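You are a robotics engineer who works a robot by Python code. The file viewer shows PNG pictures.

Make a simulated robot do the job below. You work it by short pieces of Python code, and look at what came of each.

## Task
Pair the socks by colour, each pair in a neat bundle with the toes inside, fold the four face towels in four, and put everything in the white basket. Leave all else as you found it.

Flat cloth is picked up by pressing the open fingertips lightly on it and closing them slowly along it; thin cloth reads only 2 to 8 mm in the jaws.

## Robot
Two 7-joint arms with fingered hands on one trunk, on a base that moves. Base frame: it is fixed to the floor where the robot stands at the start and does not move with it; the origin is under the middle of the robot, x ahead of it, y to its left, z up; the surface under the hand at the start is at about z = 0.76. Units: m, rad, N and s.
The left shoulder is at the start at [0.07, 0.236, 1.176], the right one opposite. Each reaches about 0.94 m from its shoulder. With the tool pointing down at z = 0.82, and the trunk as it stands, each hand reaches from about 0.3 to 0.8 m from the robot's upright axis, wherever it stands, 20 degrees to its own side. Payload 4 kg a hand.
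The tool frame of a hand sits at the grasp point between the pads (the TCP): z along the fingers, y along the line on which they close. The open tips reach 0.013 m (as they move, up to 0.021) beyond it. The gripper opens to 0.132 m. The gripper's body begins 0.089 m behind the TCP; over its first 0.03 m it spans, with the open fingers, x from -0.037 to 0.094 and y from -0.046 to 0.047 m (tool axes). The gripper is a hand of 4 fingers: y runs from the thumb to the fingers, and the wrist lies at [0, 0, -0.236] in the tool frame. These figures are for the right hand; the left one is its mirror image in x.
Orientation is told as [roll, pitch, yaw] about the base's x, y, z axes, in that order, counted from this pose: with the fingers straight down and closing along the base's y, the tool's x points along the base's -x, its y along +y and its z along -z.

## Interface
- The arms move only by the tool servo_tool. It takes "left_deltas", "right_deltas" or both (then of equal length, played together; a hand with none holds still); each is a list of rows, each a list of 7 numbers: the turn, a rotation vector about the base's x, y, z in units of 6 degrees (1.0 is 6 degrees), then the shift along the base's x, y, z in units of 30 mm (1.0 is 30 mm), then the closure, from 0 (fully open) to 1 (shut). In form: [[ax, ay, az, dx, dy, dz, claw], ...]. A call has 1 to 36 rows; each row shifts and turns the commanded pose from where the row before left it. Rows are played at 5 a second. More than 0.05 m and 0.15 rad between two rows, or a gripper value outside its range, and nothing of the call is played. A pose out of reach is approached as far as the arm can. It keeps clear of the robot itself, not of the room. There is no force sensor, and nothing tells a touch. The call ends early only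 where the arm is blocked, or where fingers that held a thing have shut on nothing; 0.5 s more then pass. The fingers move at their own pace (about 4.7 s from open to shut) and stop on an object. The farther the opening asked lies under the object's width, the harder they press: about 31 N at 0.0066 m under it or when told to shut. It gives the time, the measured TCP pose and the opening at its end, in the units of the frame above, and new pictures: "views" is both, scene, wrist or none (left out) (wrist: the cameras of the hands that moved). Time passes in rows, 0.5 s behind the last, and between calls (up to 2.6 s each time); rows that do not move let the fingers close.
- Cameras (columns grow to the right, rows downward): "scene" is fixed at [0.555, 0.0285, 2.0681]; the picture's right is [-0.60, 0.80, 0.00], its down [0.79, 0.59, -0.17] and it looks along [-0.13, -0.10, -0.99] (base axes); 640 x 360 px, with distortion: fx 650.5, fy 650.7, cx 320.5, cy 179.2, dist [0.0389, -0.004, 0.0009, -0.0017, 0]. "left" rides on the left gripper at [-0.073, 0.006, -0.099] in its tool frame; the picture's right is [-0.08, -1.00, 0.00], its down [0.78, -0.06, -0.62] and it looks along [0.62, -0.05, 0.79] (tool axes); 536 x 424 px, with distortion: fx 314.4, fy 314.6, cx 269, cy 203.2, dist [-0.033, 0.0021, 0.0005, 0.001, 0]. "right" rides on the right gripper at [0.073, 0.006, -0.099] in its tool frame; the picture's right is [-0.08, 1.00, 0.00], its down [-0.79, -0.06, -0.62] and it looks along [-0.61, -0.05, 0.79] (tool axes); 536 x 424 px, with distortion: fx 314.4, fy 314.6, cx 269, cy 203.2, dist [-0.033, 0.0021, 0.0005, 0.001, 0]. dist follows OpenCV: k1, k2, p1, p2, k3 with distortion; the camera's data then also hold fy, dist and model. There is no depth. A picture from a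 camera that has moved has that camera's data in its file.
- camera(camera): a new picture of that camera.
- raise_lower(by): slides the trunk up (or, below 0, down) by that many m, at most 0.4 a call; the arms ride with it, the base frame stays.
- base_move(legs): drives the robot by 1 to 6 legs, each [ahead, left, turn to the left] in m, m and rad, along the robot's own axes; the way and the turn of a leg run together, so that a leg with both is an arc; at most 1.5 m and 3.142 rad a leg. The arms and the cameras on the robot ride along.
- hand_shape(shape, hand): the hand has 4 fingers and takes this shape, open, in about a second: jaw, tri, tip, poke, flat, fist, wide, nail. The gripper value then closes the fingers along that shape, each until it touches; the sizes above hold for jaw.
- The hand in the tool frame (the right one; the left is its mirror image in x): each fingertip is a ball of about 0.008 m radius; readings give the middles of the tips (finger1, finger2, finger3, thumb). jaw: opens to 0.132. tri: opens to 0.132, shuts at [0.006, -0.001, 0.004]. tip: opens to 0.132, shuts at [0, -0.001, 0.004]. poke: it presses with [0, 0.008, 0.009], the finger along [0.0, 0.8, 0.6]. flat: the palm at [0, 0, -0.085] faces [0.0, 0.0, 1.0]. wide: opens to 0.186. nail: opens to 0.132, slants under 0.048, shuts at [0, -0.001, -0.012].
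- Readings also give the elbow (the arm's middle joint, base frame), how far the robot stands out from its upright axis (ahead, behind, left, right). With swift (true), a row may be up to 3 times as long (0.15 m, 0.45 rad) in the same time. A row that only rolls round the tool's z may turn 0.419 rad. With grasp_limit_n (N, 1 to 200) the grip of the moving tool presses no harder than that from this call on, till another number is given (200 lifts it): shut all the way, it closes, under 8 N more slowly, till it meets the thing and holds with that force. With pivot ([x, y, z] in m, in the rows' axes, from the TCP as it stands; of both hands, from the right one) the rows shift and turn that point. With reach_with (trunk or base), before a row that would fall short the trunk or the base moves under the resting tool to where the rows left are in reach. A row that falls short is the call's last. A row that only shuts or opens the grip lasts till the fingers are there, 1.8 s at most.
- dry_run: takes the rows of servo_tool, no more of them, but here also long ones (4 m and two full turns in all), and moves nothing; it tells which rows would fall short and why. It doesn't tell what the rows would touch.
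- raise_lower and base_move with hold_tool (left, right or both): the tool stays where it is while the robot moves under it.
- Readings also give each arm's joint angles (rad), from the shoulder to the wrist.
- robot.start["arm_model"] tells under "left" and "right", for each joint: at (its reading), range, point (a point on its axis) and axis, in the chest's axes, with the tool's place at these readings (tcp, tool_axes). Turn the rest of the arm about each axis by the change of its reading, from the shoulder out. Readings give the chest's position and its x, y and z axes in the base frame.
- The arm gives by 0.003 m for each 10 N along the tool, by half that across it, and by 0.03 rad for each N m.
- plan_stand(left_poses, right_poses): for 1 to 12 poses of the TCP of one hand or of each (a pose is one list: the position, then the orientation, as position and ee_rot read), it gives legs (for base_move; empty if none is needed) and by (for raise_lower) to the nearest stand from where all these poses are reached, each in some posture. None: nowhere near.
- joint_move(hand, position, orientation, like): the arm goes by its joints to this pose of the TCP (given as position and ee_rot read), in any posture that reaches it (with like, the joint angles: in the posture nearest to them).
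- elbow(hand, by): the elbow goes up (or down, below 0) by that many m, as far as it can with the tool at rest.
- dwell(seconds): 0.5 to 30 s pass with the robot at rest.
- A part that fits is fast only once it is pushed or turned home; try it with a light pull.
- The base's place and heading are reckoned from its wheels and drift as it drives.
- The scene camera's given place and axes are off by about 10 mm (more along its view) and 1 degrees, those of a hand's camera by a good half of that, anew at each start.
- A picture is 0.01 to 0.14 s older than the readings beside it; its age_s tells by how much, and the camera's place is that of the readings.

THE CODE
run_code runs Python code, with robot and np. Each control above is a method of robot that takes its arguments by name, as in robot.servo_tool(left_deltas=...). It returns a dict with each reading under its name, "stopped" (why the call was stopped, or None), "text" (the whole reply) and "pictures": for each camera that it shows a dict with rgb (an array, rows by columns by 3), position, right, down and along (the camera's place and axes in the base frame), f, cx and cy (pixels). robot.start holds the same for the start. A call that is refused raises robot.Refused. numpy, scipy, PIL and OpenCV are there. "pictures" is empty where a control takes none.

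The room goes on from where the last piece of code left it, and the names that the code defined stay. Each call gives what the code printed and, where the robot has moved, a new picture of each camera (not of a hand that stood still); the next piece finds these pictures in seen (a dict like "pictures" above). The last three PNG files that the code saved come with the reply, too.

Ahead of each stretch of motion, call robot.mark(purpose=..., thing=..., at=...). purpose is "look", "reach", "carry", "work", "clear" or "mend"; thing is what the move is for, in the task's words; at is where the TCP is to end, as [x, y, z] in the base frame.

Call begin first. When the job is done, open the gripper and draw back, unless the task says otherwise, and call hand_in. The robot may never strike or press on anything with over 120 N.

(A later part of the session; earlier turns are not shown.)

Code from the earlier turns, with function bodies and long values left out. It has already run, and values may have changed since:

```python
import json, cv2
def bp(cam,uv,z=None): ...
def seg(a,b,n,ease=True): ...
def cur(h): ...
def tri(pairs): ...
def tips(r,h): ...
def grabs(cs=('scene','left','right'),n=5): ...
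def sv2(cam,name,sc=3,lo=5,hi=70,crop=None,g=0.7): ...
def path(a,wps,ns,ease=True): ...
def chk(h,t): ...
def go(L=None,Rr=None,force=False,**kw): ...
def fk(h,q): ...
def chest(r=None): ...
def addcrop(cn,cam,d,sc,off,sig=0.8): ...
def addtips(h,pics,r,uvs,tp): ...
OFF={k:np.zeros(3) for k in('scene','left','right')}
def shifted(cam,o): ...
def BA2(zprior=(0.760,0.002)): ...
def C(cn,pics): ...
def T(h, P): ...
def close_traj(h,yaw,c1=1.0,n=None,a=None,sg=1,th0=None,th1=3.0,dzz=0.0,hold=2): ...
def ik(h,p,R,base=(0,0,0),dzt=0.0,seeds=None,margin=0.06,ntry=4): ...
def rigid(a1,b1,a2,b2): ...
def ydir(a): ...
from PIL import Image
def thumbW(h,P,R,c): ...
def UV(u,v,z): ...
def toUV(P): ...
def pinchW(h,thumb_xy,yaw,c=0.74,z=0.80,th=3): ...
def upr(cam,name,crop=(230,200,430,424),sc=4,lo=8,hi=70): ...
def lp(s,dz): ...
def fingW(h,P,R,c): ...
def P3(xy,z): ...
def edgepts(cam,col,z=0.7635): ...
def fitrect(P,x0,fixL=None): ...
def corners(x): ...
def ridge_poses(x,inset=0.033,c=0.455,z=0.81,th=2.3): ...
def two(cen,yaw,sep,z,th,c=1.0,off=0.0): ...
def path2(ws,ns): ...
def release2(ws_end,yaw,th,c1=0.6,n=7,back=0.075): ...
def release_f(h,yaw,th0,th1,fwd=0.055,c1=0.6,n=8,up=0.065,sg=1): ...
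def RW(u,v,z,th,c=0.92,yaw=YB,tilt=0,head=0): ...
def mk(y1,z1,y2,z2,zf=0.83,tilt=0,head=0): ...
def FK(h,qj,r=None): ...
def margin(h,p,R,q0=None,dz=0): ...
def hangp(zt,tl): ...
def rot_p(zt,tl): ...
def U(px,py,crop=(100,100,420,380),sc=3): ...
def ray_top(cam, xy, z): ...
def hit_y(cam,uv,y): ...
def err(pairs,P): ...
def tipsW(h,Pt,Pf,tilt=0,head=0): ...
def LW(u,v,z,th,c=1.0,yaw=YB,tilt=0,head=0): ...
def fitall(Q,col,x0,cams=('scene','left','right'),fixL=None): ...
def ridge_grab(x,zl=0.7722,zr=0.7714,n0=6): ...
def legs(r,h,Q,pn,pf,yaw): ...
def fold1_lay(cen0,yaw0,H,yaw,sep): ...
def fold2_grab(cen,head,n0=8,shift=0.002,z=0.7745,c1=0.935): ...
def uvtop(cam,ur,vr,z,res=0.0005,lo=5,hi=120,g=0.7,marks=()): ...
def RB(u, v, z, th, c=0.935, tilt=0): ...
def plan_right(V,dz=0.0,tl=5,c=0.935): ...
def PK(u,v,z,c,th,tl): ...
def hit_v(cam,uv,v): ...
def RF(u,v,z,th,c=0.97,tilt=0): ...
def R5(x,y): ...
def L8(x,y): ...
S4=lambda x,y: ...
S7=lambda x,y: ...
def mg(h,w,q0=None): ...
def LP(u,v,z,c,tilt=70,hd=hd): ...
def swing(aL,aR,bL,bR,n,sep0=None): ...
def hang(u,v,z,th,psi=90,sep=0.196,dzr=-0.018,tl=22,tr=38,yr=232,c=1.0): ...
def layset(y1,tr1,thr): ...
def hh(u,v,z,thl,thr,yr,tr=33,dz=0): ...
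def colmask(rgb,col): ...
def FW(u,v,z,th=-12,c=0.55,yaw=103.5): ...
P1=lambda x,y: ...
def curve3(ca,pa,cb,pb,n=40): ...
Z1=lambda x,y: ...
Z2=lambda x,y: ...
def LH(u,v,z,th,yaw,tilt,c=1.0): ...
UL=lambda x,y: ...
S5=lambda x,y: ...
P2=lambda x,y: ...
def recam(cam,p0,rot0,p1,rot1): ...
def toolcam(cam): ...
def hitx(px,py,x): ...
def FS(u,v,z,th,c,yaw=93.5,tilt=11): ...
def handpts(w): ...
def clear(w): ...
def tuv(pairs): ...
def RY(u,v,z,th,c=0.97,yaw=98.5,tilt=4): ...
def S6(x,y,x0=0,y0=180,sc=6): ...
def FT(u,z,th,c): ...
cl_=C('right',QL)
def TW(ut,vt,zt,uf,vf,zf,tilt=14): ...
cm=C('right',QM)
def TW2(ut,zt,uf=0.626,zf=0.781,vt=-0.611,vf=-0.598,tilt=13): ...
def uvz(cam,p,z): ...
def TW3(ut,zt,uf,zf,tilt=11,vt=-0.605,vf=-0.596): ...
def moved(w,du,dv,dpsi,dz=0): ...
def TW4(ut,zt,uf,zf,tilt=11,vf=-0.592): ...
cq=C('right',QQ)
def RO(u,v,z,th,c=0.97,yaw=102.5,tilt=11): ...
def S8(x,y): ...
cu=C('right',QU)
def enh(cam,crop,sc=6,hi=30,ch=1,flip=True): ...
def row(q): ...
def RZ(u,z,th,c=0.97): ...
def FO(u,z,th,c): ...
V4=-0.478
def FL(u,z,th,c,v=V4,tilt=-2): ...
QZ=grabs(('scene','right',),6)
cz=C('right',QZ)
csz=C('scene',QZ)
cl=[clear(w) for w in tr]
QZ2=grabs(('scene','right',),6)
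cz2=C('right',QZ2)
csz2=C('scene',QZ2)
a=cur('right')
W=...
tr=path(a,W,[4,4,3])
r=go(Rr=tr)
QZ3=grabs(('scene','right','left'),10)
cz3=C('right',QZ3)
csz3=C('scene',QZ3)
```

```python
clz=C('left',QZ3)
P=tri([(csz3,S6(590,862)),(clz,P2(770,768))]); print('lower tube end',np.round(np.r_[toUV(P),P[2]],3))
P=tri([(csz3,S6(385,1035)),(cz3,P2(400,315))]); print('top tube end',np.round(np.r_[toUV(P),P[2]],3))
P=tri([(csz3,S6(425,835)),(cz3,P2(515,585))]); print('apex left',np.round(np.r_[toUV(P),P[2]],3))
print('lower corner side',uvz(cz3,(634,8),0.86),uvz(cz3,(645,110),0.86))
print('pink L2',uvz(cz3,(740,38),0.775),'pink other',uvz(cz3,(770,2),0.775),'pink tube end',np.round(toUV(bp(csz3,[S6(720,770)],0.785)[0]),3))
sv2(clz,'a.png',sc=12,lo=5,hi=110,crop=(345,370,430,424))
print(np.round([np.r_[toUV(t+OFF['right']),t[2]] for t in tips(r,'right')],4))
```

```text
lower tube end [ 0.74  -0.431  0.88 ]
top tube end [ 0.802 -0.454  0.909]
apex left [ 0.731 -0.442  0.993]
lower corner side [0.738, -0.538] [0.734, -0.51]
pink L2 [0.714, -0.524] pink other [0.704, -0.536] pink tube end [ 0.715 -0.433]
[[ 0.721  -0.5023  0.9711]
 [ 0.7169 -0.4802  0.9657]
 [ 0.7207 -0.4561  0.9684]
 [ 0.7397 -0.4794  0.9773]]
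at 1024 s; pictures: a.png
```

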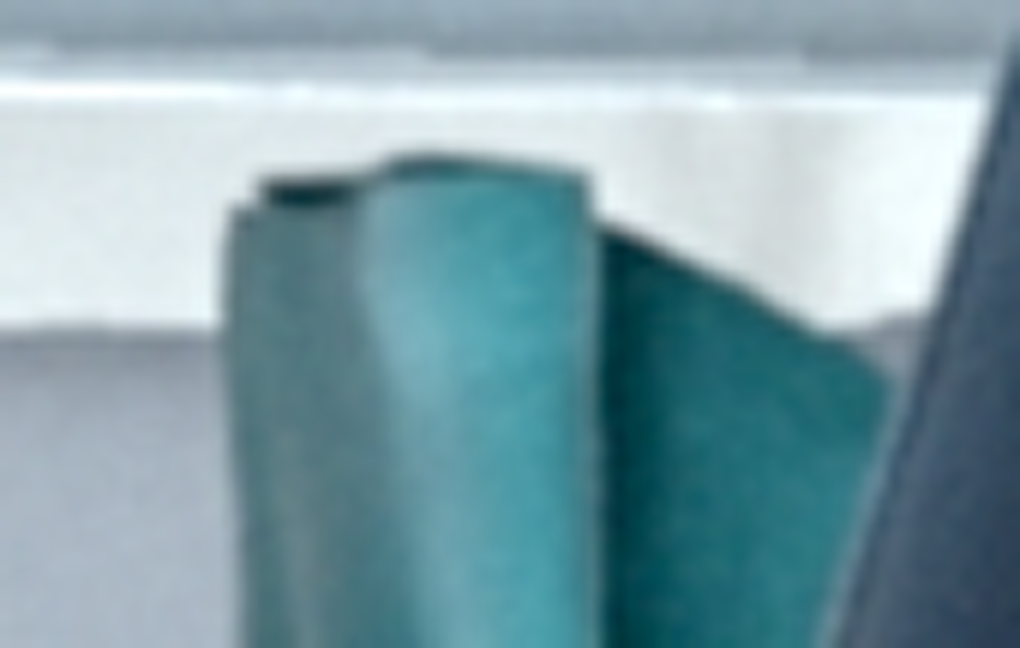

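```python
a=cur('right'); V4=-0.481
def RZ(u,z,th,c=0.97,tilt=7): return RY(u,V4,z,th,c,yaw=103.5,tilt=tilt)
W=[RZ(0.734,0.890,-27,tilt=5),RZ(0.712,0.868,-27),RZ(0.691,0.847,-24),RZ(0.675,0.828,-19),RZ(0.666,0.814,-15)]
tr=path(a,W,[5,3,3,3,3])
cl=[clear(w) for w in tr]
print({k:min(c_[k] for c_ in cl) for k in cl[0]}, chk('right',tr),[mg('right',w)[0] for w in W])
robot.mark(purpose='mend',thing='teal face towel: lay it on the pink one',at=list(map(float,tr[-1][0])))
r=go(Rr=tr); print(r['stands out'])
QZ4=grabs(('scene','right',),10); cz4=C('right',QZ4); sv2(cz4,'a.png',sc=2,lo=3,hi=80)
csz4=C('scene',QZ4); sv2(csz4,'b.png',sc=8,lo=5,hi=130,crop=(0,210,150,360))
sv2(cz4,'c.png',sc=6,lo=2,hi=50,crop=(100,0,330,130))
```

```text
{'near': (0.007, 'mj'), 'right': (0.114, 'cam'), 'left': (0.032, 'palm'), 'far': (0.121, 'tdj')} (np.float64(0.021), np.float64(0.029)) [0.494, 0.501, 0.484, 0.446, 0.42]
right pos [0.7613, -0.3015, 0.8147] err [0.0017 0.0053 0.0027] rot [-15.8   7.  104. ] w 0.0099 elb [0.4551, -0.4538, 1.2]
t 1028.1 stopped None chest [0.0784, -0.0073, 1.1756]
right tips(tool mm) [[8.9, 3.0], [14.9, 5.0], [9.6, 3.0], [-9.2, 0.8]] tipz [0.8042 0.7979 0.7984 0.8084]
[0.65, 0.29, 0.48, 0.6]
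at 1028 s; pictures: scene, right, a.png, b.png, c.png
```

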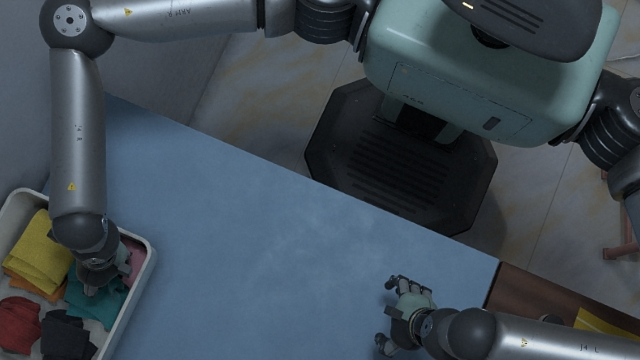

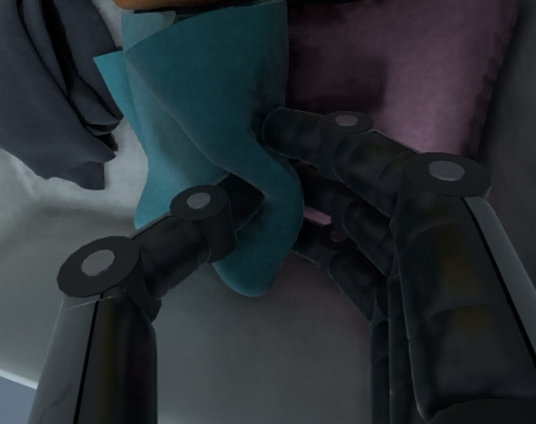

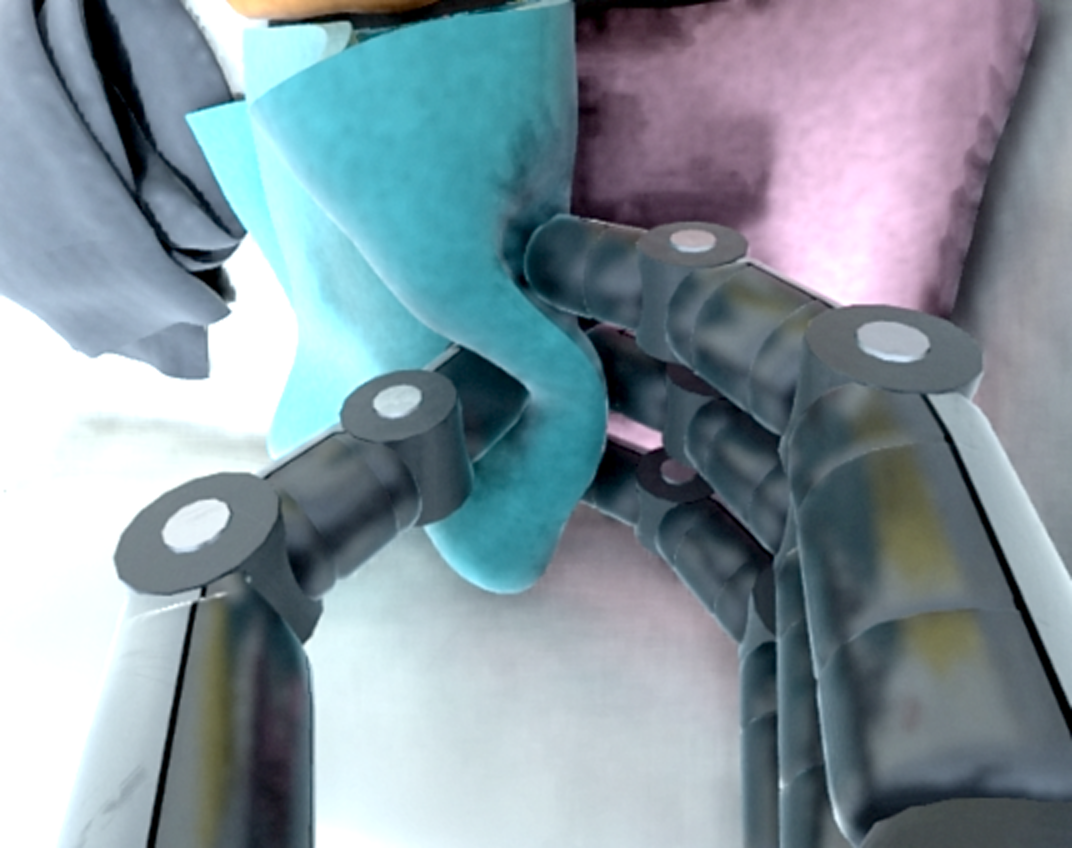

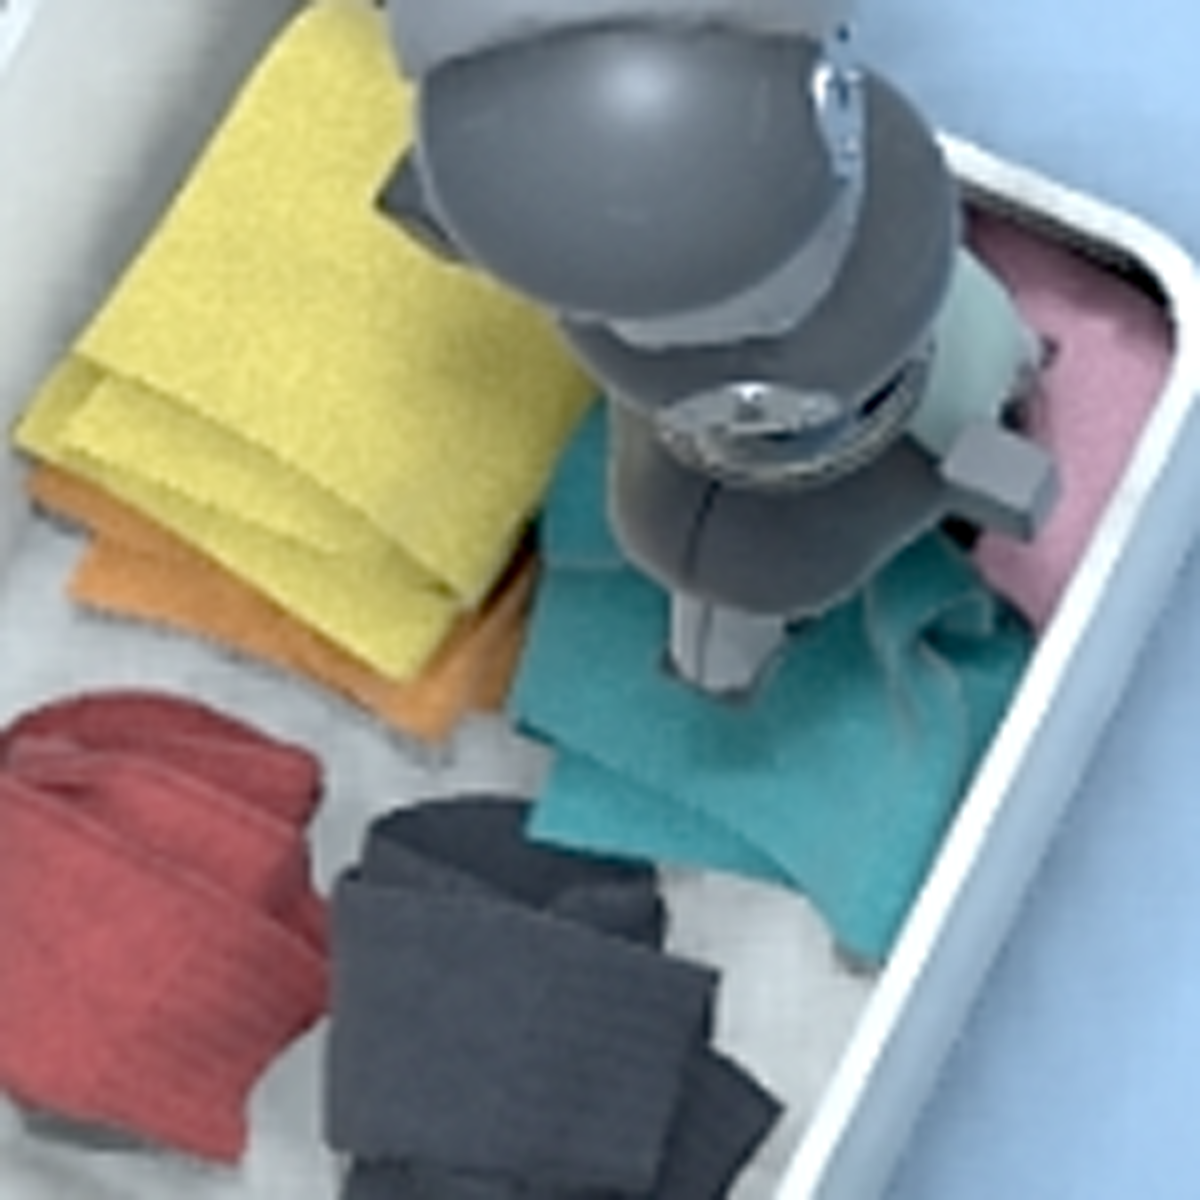

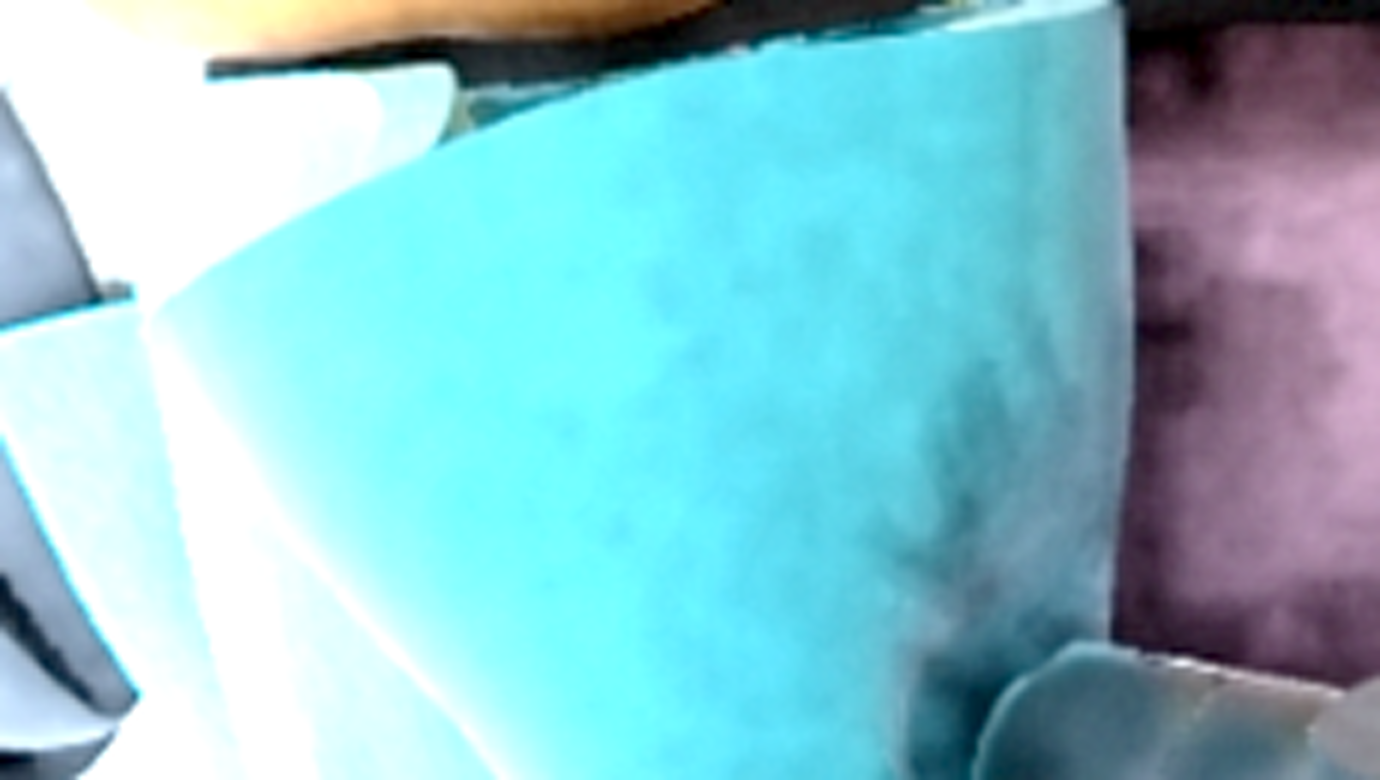

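```python
def tsc(ps,ph):
    P=tri([(csz4,S8(*ps)),(cz4,P2(*ph))]); return np.round(np.r_[toUV(P),P[2]],3)
print('L1',tsc((515,725),(243,30)),'L2',tsc((528,835),(187,117)),'tube end',tsc((868,965),(270,452)))
print('cam',np.round(toUV(cz4['position']),3),cz4['position'][2])
print('valley',uvz(cz4,(350,30),0.79),'lower bend',uvz(cz4,(575,8),0.795))
sv2(cz4,'a.png',sc=8,lo=3,hi=110,crop=(80,0,230,110))
sv2(csz4,'b.png',sc=16,lo=10,hi=110,crop=(55,265,135,340))
```

```text
L1 [ 0.745 -0.539  0.778] L2 [ 0.766 -0.523  0.78 ] tube end [ 0.759 -0.432  0.792]
cam [ 0.639 -0.536] 0.9162520388682489
valley [0.712, -0.538] lower bend [0.666, -0.539]
at 1028 s; pictures: a.png, b.png
```

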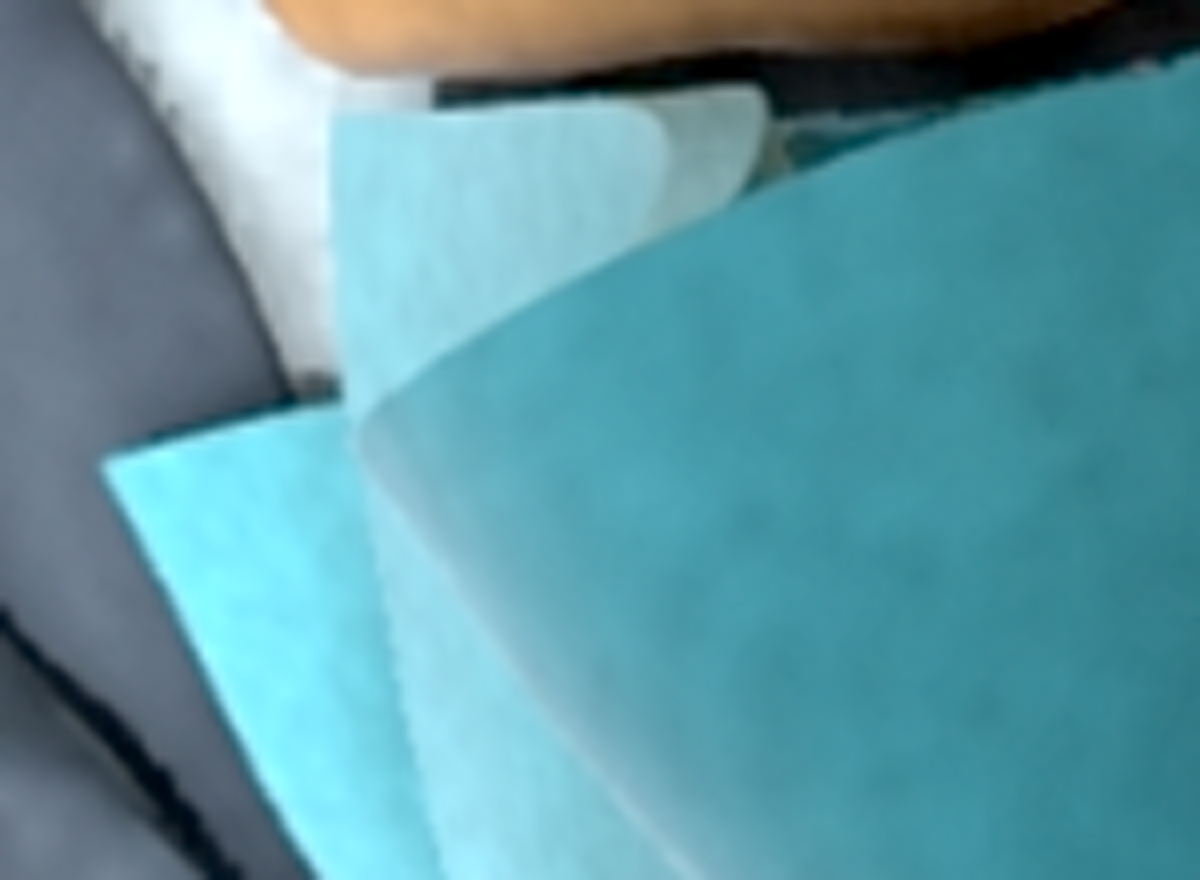

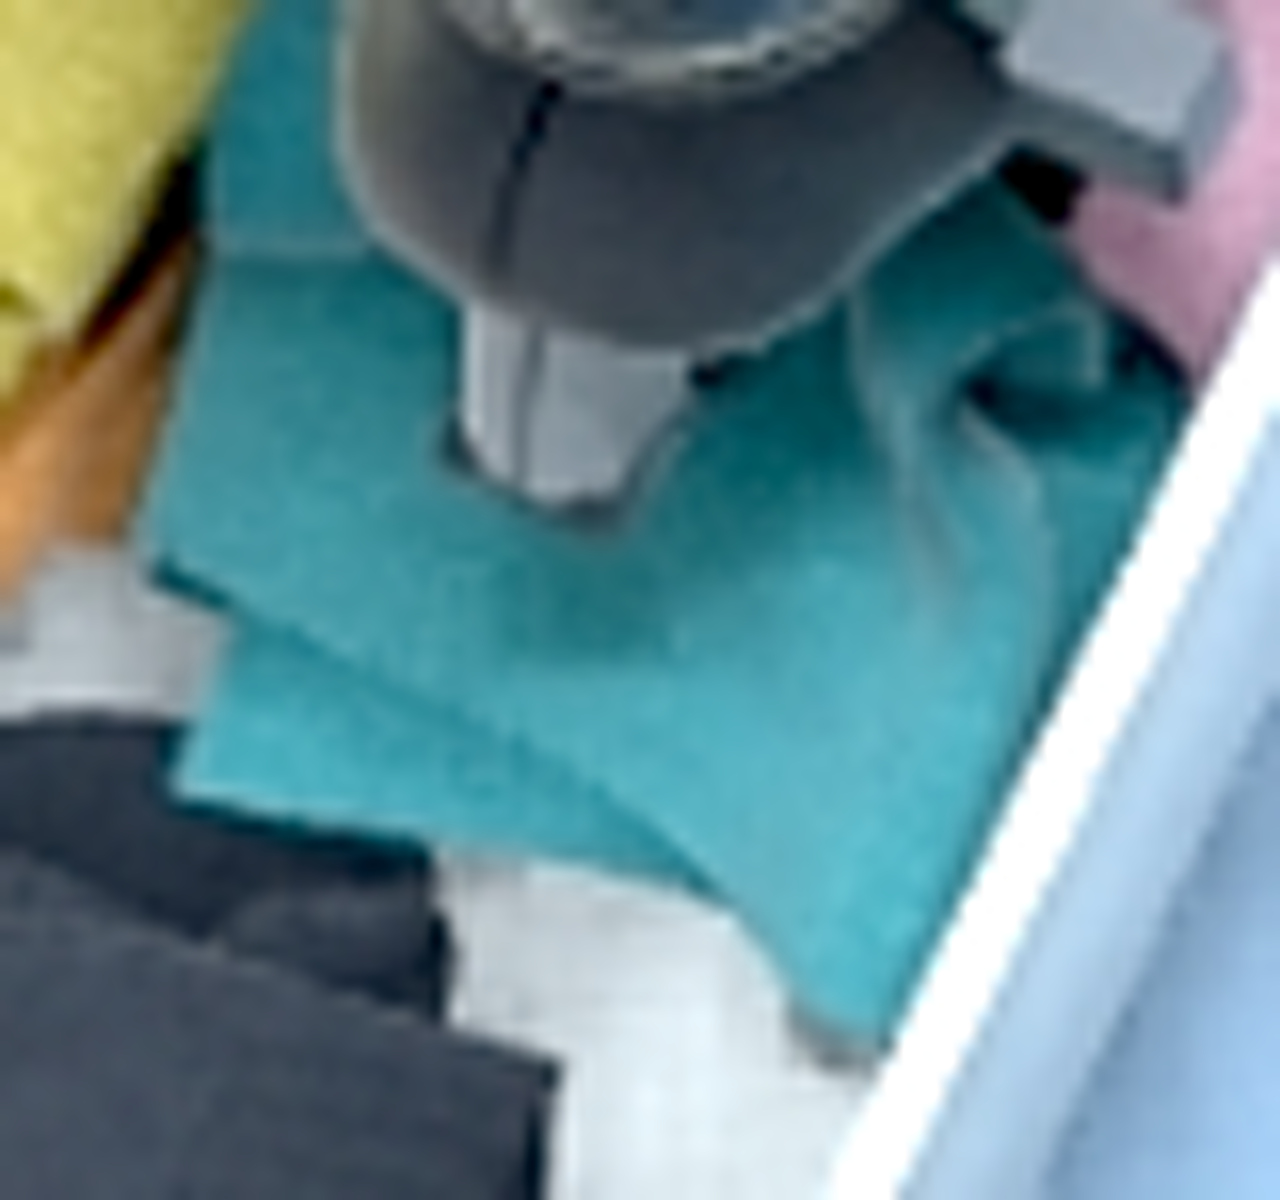

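```python
a=cur('right'); Vg=V4+0.001
def FO(u,z,th,c,tilt=3,v=None): return FS(u,Vg if v is None else v,z,th,c,yaw=103.5,tilt=tilt)
W=[FO(0.643,0.808,-14,0.66,5),FO(0.626,0.810,-14,0.33),FO(0.611,0.815,-12,0.05),FO(0.611,0.848,-10,0.0,5),FO(0.618,0.880,-9,0.0,9,v=-0.495)]
tr=path(a,W,[8,8,7,3,3])
cl=[clear(w) for w in tr]
print({k:min(c_[k] for c_ in cl) for k in cl[0]}, chk('right',tr),[mg('right',w)[0] for w in W])
robot.mark(purpose='clear',thing='teal face towel',at=list(map(float,tr[-1][0])))
r=go(Rr=tr); print(r['stands out'])
QZ5=grabs(('scene','right',),20); cz5=C('right',QZ5); sv2(cz5,'a.png',sc=2,lo=4,hi=100)
csz5=C('scene',QZ5); sv2(csz5,'b.png',sc=8,lo=5,hi=140,crop=(0,210,150,360))
sv2(cz5,'c.png',sc=5,lo=2,hi=50,crop=(170,20,440,150))
```

```text
{'near': (0.003, 'dj'), 'right': (0.113, 'cam'), 'left': (0.033, 'palm'), 'far': (0.11, 'ttip')} (np.float64(0.013), np.float64(0.024)) [0.415, 0.418, 0.391, 0.327, 0.27]
right pos [0.7881, -0.3082, 0.8967] err [0.0022 0.0045 0.0022] rot [ -9.9   8.9 103.9] w 0.1319 elb [0.478, -0.4161, 1.2448]
t 1034.5 stopped None chest [0.0786, -0.007, 1.1759]
right tips(tool mm) [[74.1, 5.0], [74.8, 5.8], [74.2, 5.3], [-74.0, 3.7]] tipz [0.8746 0.8704 0.8675 0.8977]
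[0.71, 0.29, 0.48, 0.57]
at 1034 s; pictures: scene, right, a.png, b.png, c.png
```

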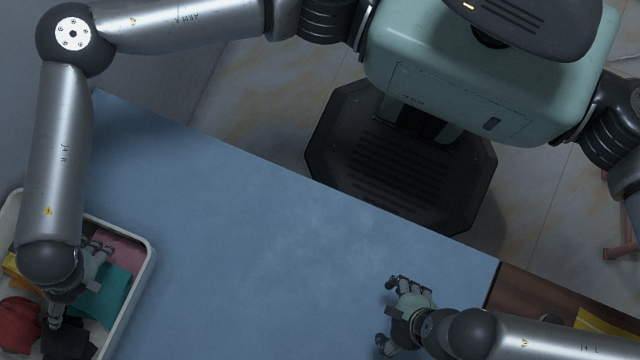

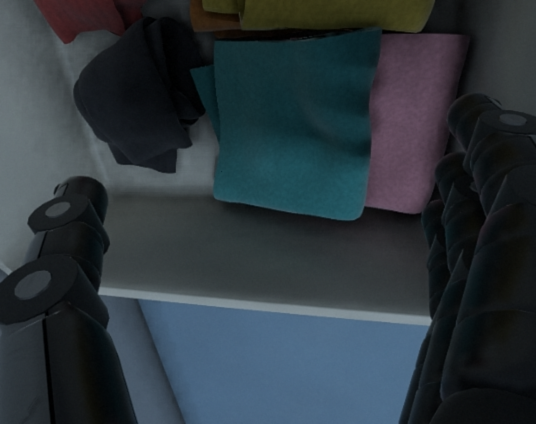

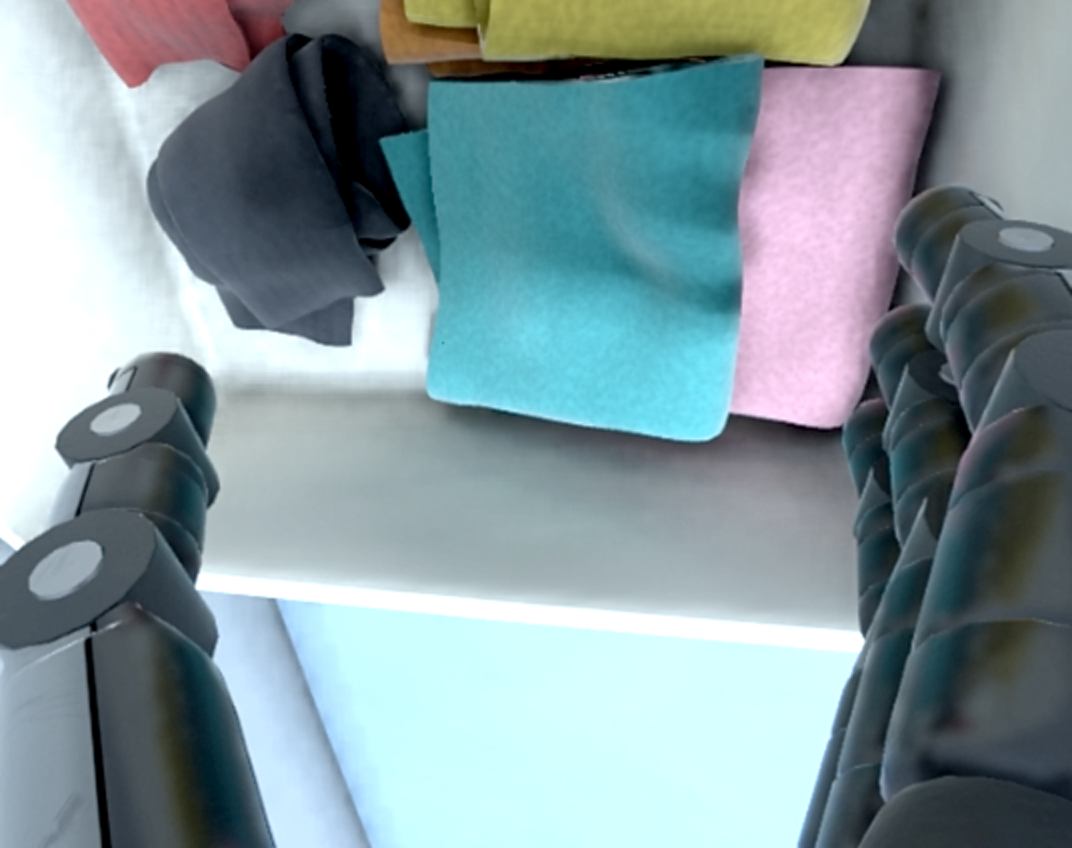

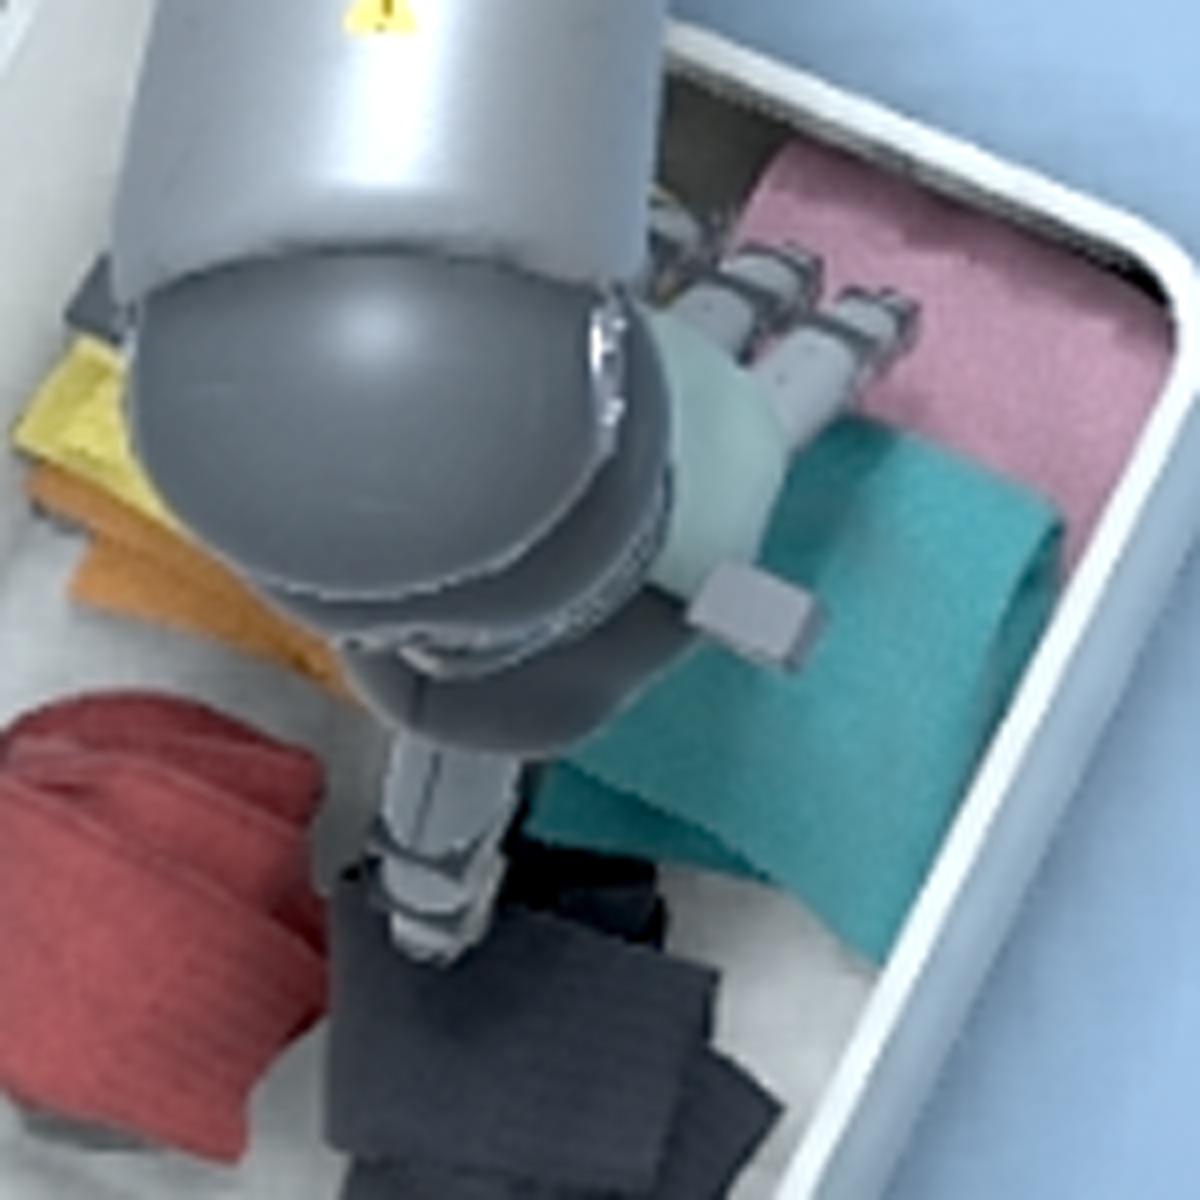

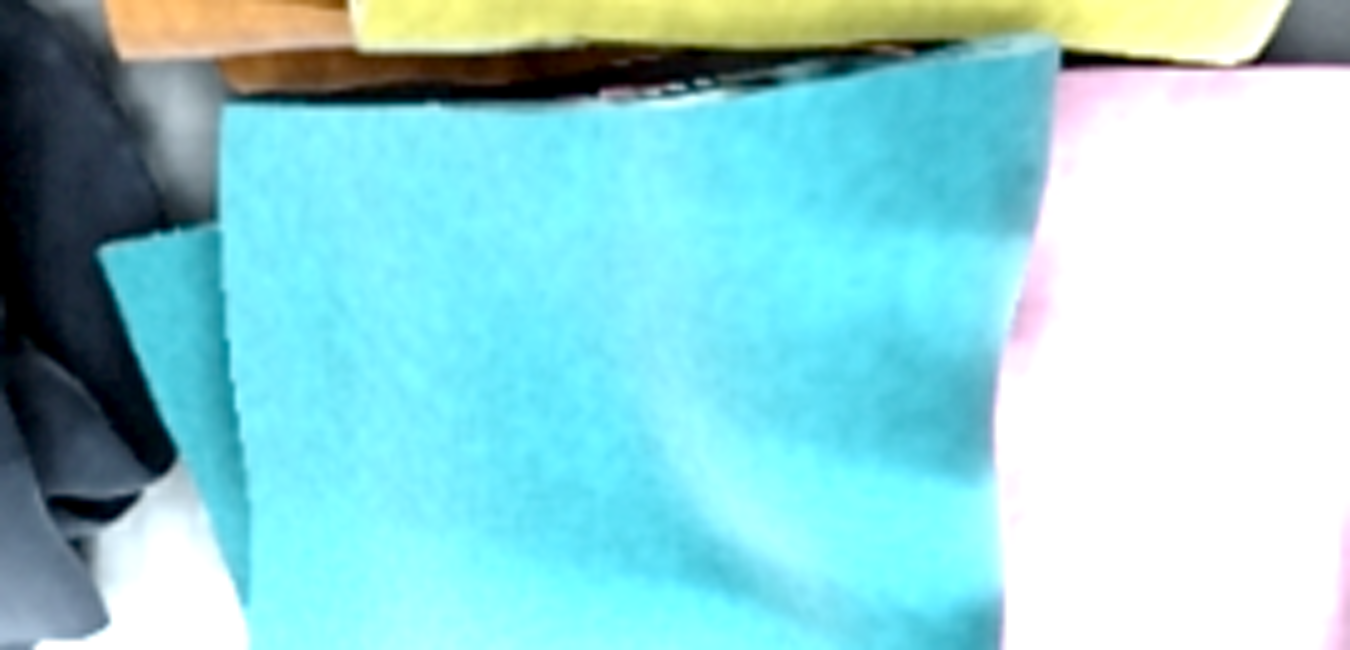

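```python
def Zl(x,y): return S6(x,y,345,370,12)
print('left cam',np.round(toUV(clz['position']),3),clz['position'][2])
for nm,p,vs in[('L4 corner',(232,207),(-0.53,-0.54)),('L3 corner',(262,180),(-0.52,-0.535)),('low tube',(480,165),(-0.431,)),('top edge a',(603,222),(-0.50,-0.52,-0.54)),('top edge b',(750,295),(-0.47,-0.49,-0.51)),('top edge c',(885,380),(-0.45,-0.47))]:
    print(nm,[hit_v(clz,Zl(*p),v).tolist() for v in vs])
sv2(clz,'a.png',sc=16,lo=5,hi=60,crop=(360,378,425,424),g=1.0)
for nm,p,z in[('L1',(430,84),0.779),('vis',(381,140),0.78),('vis b',(438,285),0.78),('tube end',(430,396),0.792),('fold R',(762,60),0.80),('fold L',(725,432),0.805)]: print(nm,uvz(cz5,p,z))
```

```text
left cam [0.512 0.133] 0.9516556061412506
L4 corner [[0.7381, -0.53, 0.8733], [0.7415, -0.54, 0.8721]]
L3 corner [[0.74, -0.52, 0.8706], [0.7453, -0.535, 0.8687]]
low tube [[0.7396, -0.431, 0.879]]
top edge a [[0.7852, -0.5, 0.8774], [0.7939, -0.52, 0.8751], [0.8025, -0.54, 0.8727]]
top edge b [[0.7922, -0.47, 0.8898], [0.8015, -0.49, 0.8877], [0.8108, -0.51, 0.8857]]
top edge c [[0.7998, -0.45, 0.9017], [0.8097, -0.47, 0.9]]
L1 [0.748, -0.54]
vis [0.768, -0.523]
vis b [0.753, -0.471]
tube end [0.758, -0.429]
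fold R [0.645, -0.543]
fold L [0.645, -0.427]
at 1034 s; pictures: a.png
```

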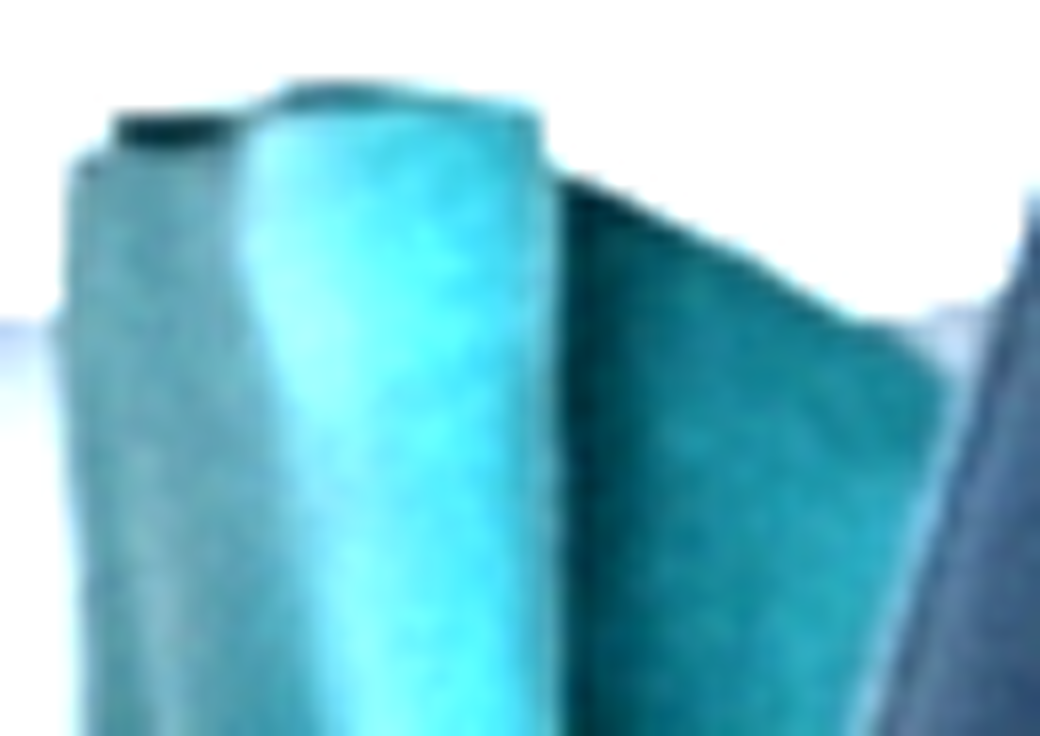

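```python
def enh2(cam,crop,sc,hi,flip=False,g=0.6):
    im=cam['rgb'][crop[1]:crop[3],crop[0]:crop[2]].astype(np.float32)
    im=(255*np.clip((im-2)/(hi-2),0,1)**g).astype(np.uint8)
    return cv2.resize(im[::-1] if flip else im,None,fx=sc,fy=sc,interpolation=cv2.INTER_CUBIC)
Image.fromarray(np.vstack([enh2(cz3,(350,0,536,110),7,90),enh2(cl_,(230,0,416,60),7,50)])).save('a.png')
Image.fromarray(np.vstack([enh2(cu,(270,195,440,235),8,40,True),enh2(cm,(270,165,440,205),8,40,True),enh2(cq,(290,255,460,310),8,35,True)])).save('b.png')
Image.fromarray(uvtop(csz3,(0.57,0.76),(-0.57,-0.40),0.785,res=0.00025,hi=130)).save('c.png')
```

```text
at 1034 s; pictures: a.png, b.png, c.png
```

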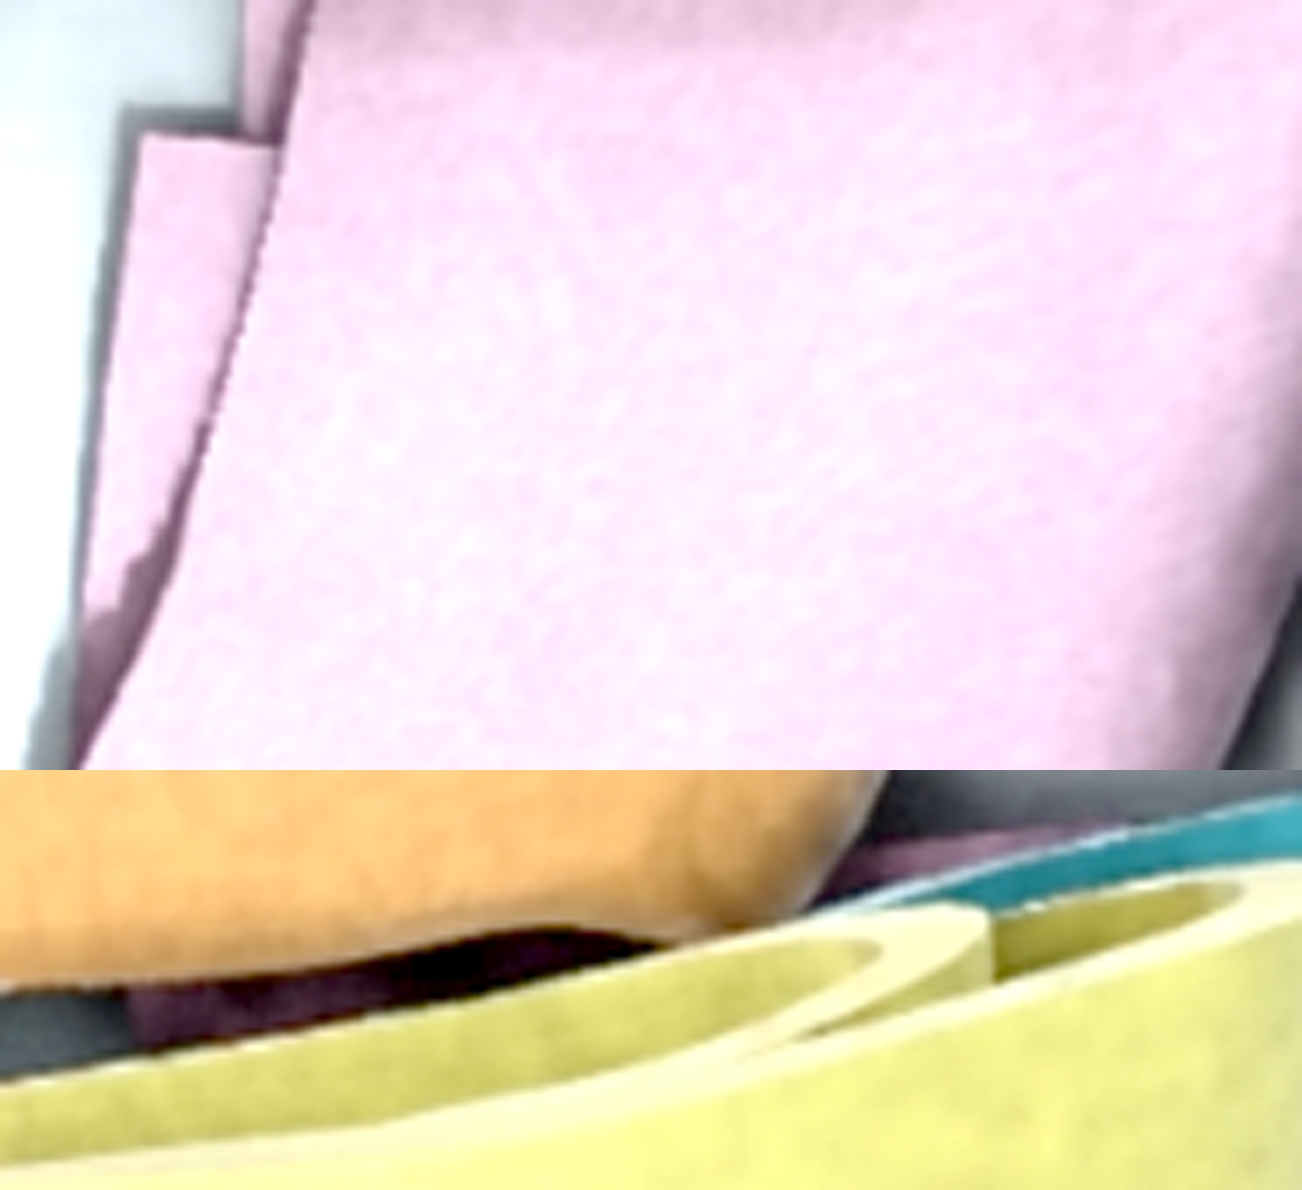

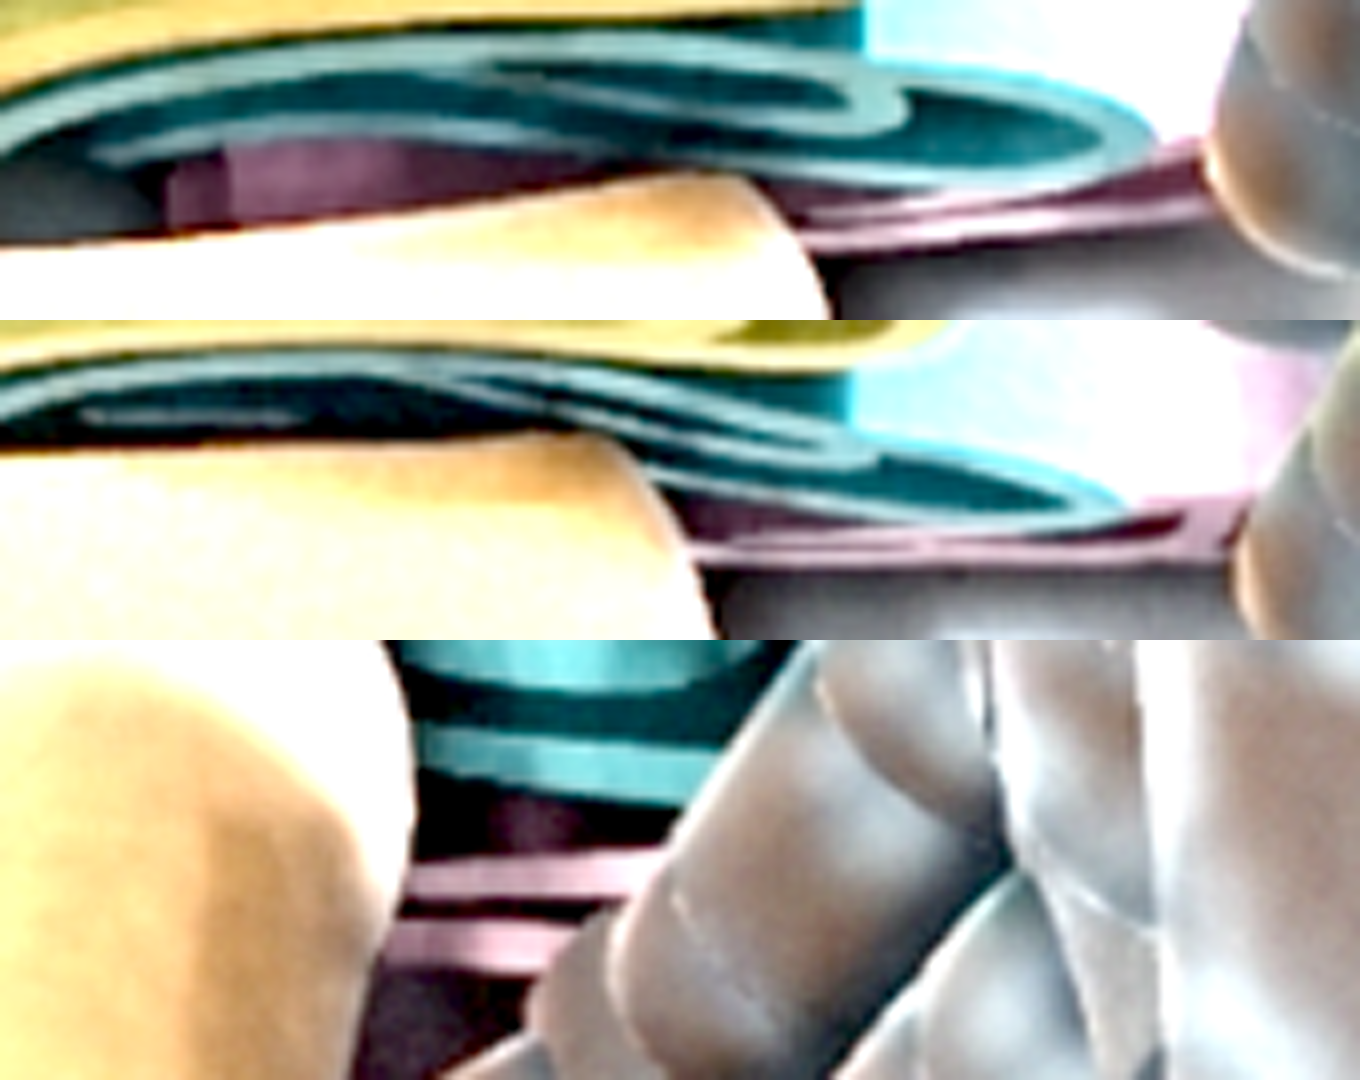

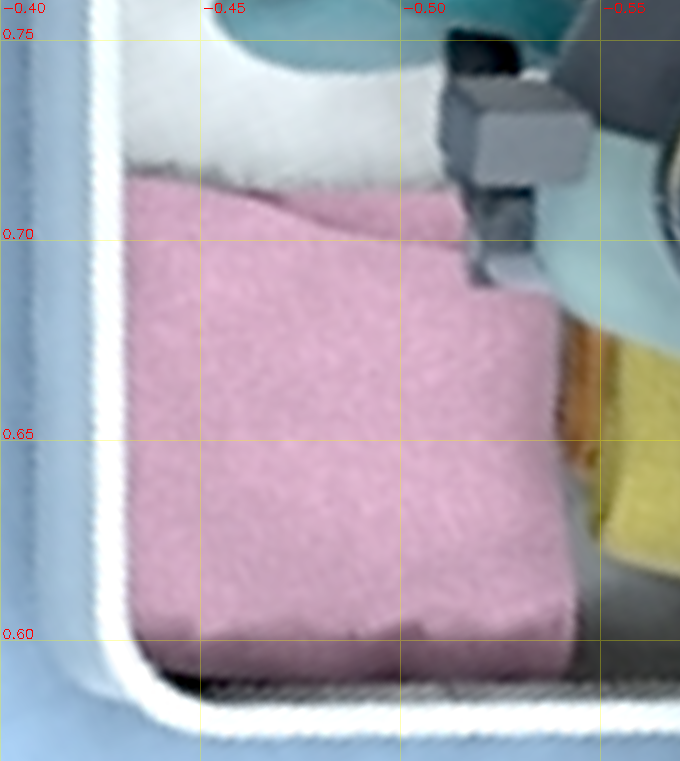

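```python
a=cur('right')
W=[RW(0.680,-0.47,0.935,-8,0.0,yaw=103.5,tilt=8,head=-76.5),RW(0.53,-0.25,0.94,-4,0.0,yaw=103.5,tilt=3,head=-76.5)]
tr=path(a,W,[3,10])
cl=[clear(w) for w in tr[:5]]
print(min(min(q[3]-q[4] for q in handpts(w)) for w in tr[2:]), chk('right',tr),[mg('right',w)[0] for w in W])
l=cur('left'); tl=seg(l,(l[0]+np.array([0,0,0.03]),l[1],0.0),13)
robot.mark(purpose='clear',thing='white basket',at=list(map(float,tr[-1][0])))
r=go(L=tl,Rr=tr); print(r['stands out'])
QE=grabs(('scene','right','left'),16); cse=C('scene',QE)
sv2(cse,'a.png',sc=6,lo=5,hi=140,crop=(0,180,190,360))
s0=robot.start['pictures']['scene']['rgb']
Image.fromarray(np.vstack([np.clip(s0*1.6,0,255).astype(np.uint8),np.clip(cse['rgb']*1.6,0,255).astype(np.uint8)])).resize((960,1080),Image.BICUBIC).save('b.png')
Image.fromarray(uvtop(cse,(0.56,0.90),(-0.70,-0.38),0.79,res=0.0003,hi=130)).save('c.png')
```

```text
0.9083446063657282 (np.float64(0.034), np.float64(0.011)) [0.226, 0.311]
left pos [0.4903, 0.1574, 0.9102] err [0.0008 0.0001 0.0012] rot [  0.   14.7 104. ] w 0.1319 elb [0.3229, 0.473, 1.278]
right pos [0.5758, -0.1098, 0.9406] err [0.0024 0.0041 0.0026] rot [ -4.7   3.  103.6] w 0.1312 elb [0.4742, -0.3669, 1.3292]
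t 1038.3 stopped None chest [0.0781, -0.007, 1.1762]
left tips(tool mm) [[73.4, 4.7], [73.7, 4.3], [73.5, 5.7], [-76.8, 3.1]] tipz [0.8919 0.898  0.9026 0.8992]
right tips(tool mm) [[74.1, 5.0], [73.1, 5.4], [74.2, 5.3], [-75.2, 3.4]] tipz [0.9227 0.9212 0.9201 0.9353]
[0.55, 0.29, 0.48, 0.52]
at 1038 s; pictures: scene, right, left, a.png, b.png, c.png
```

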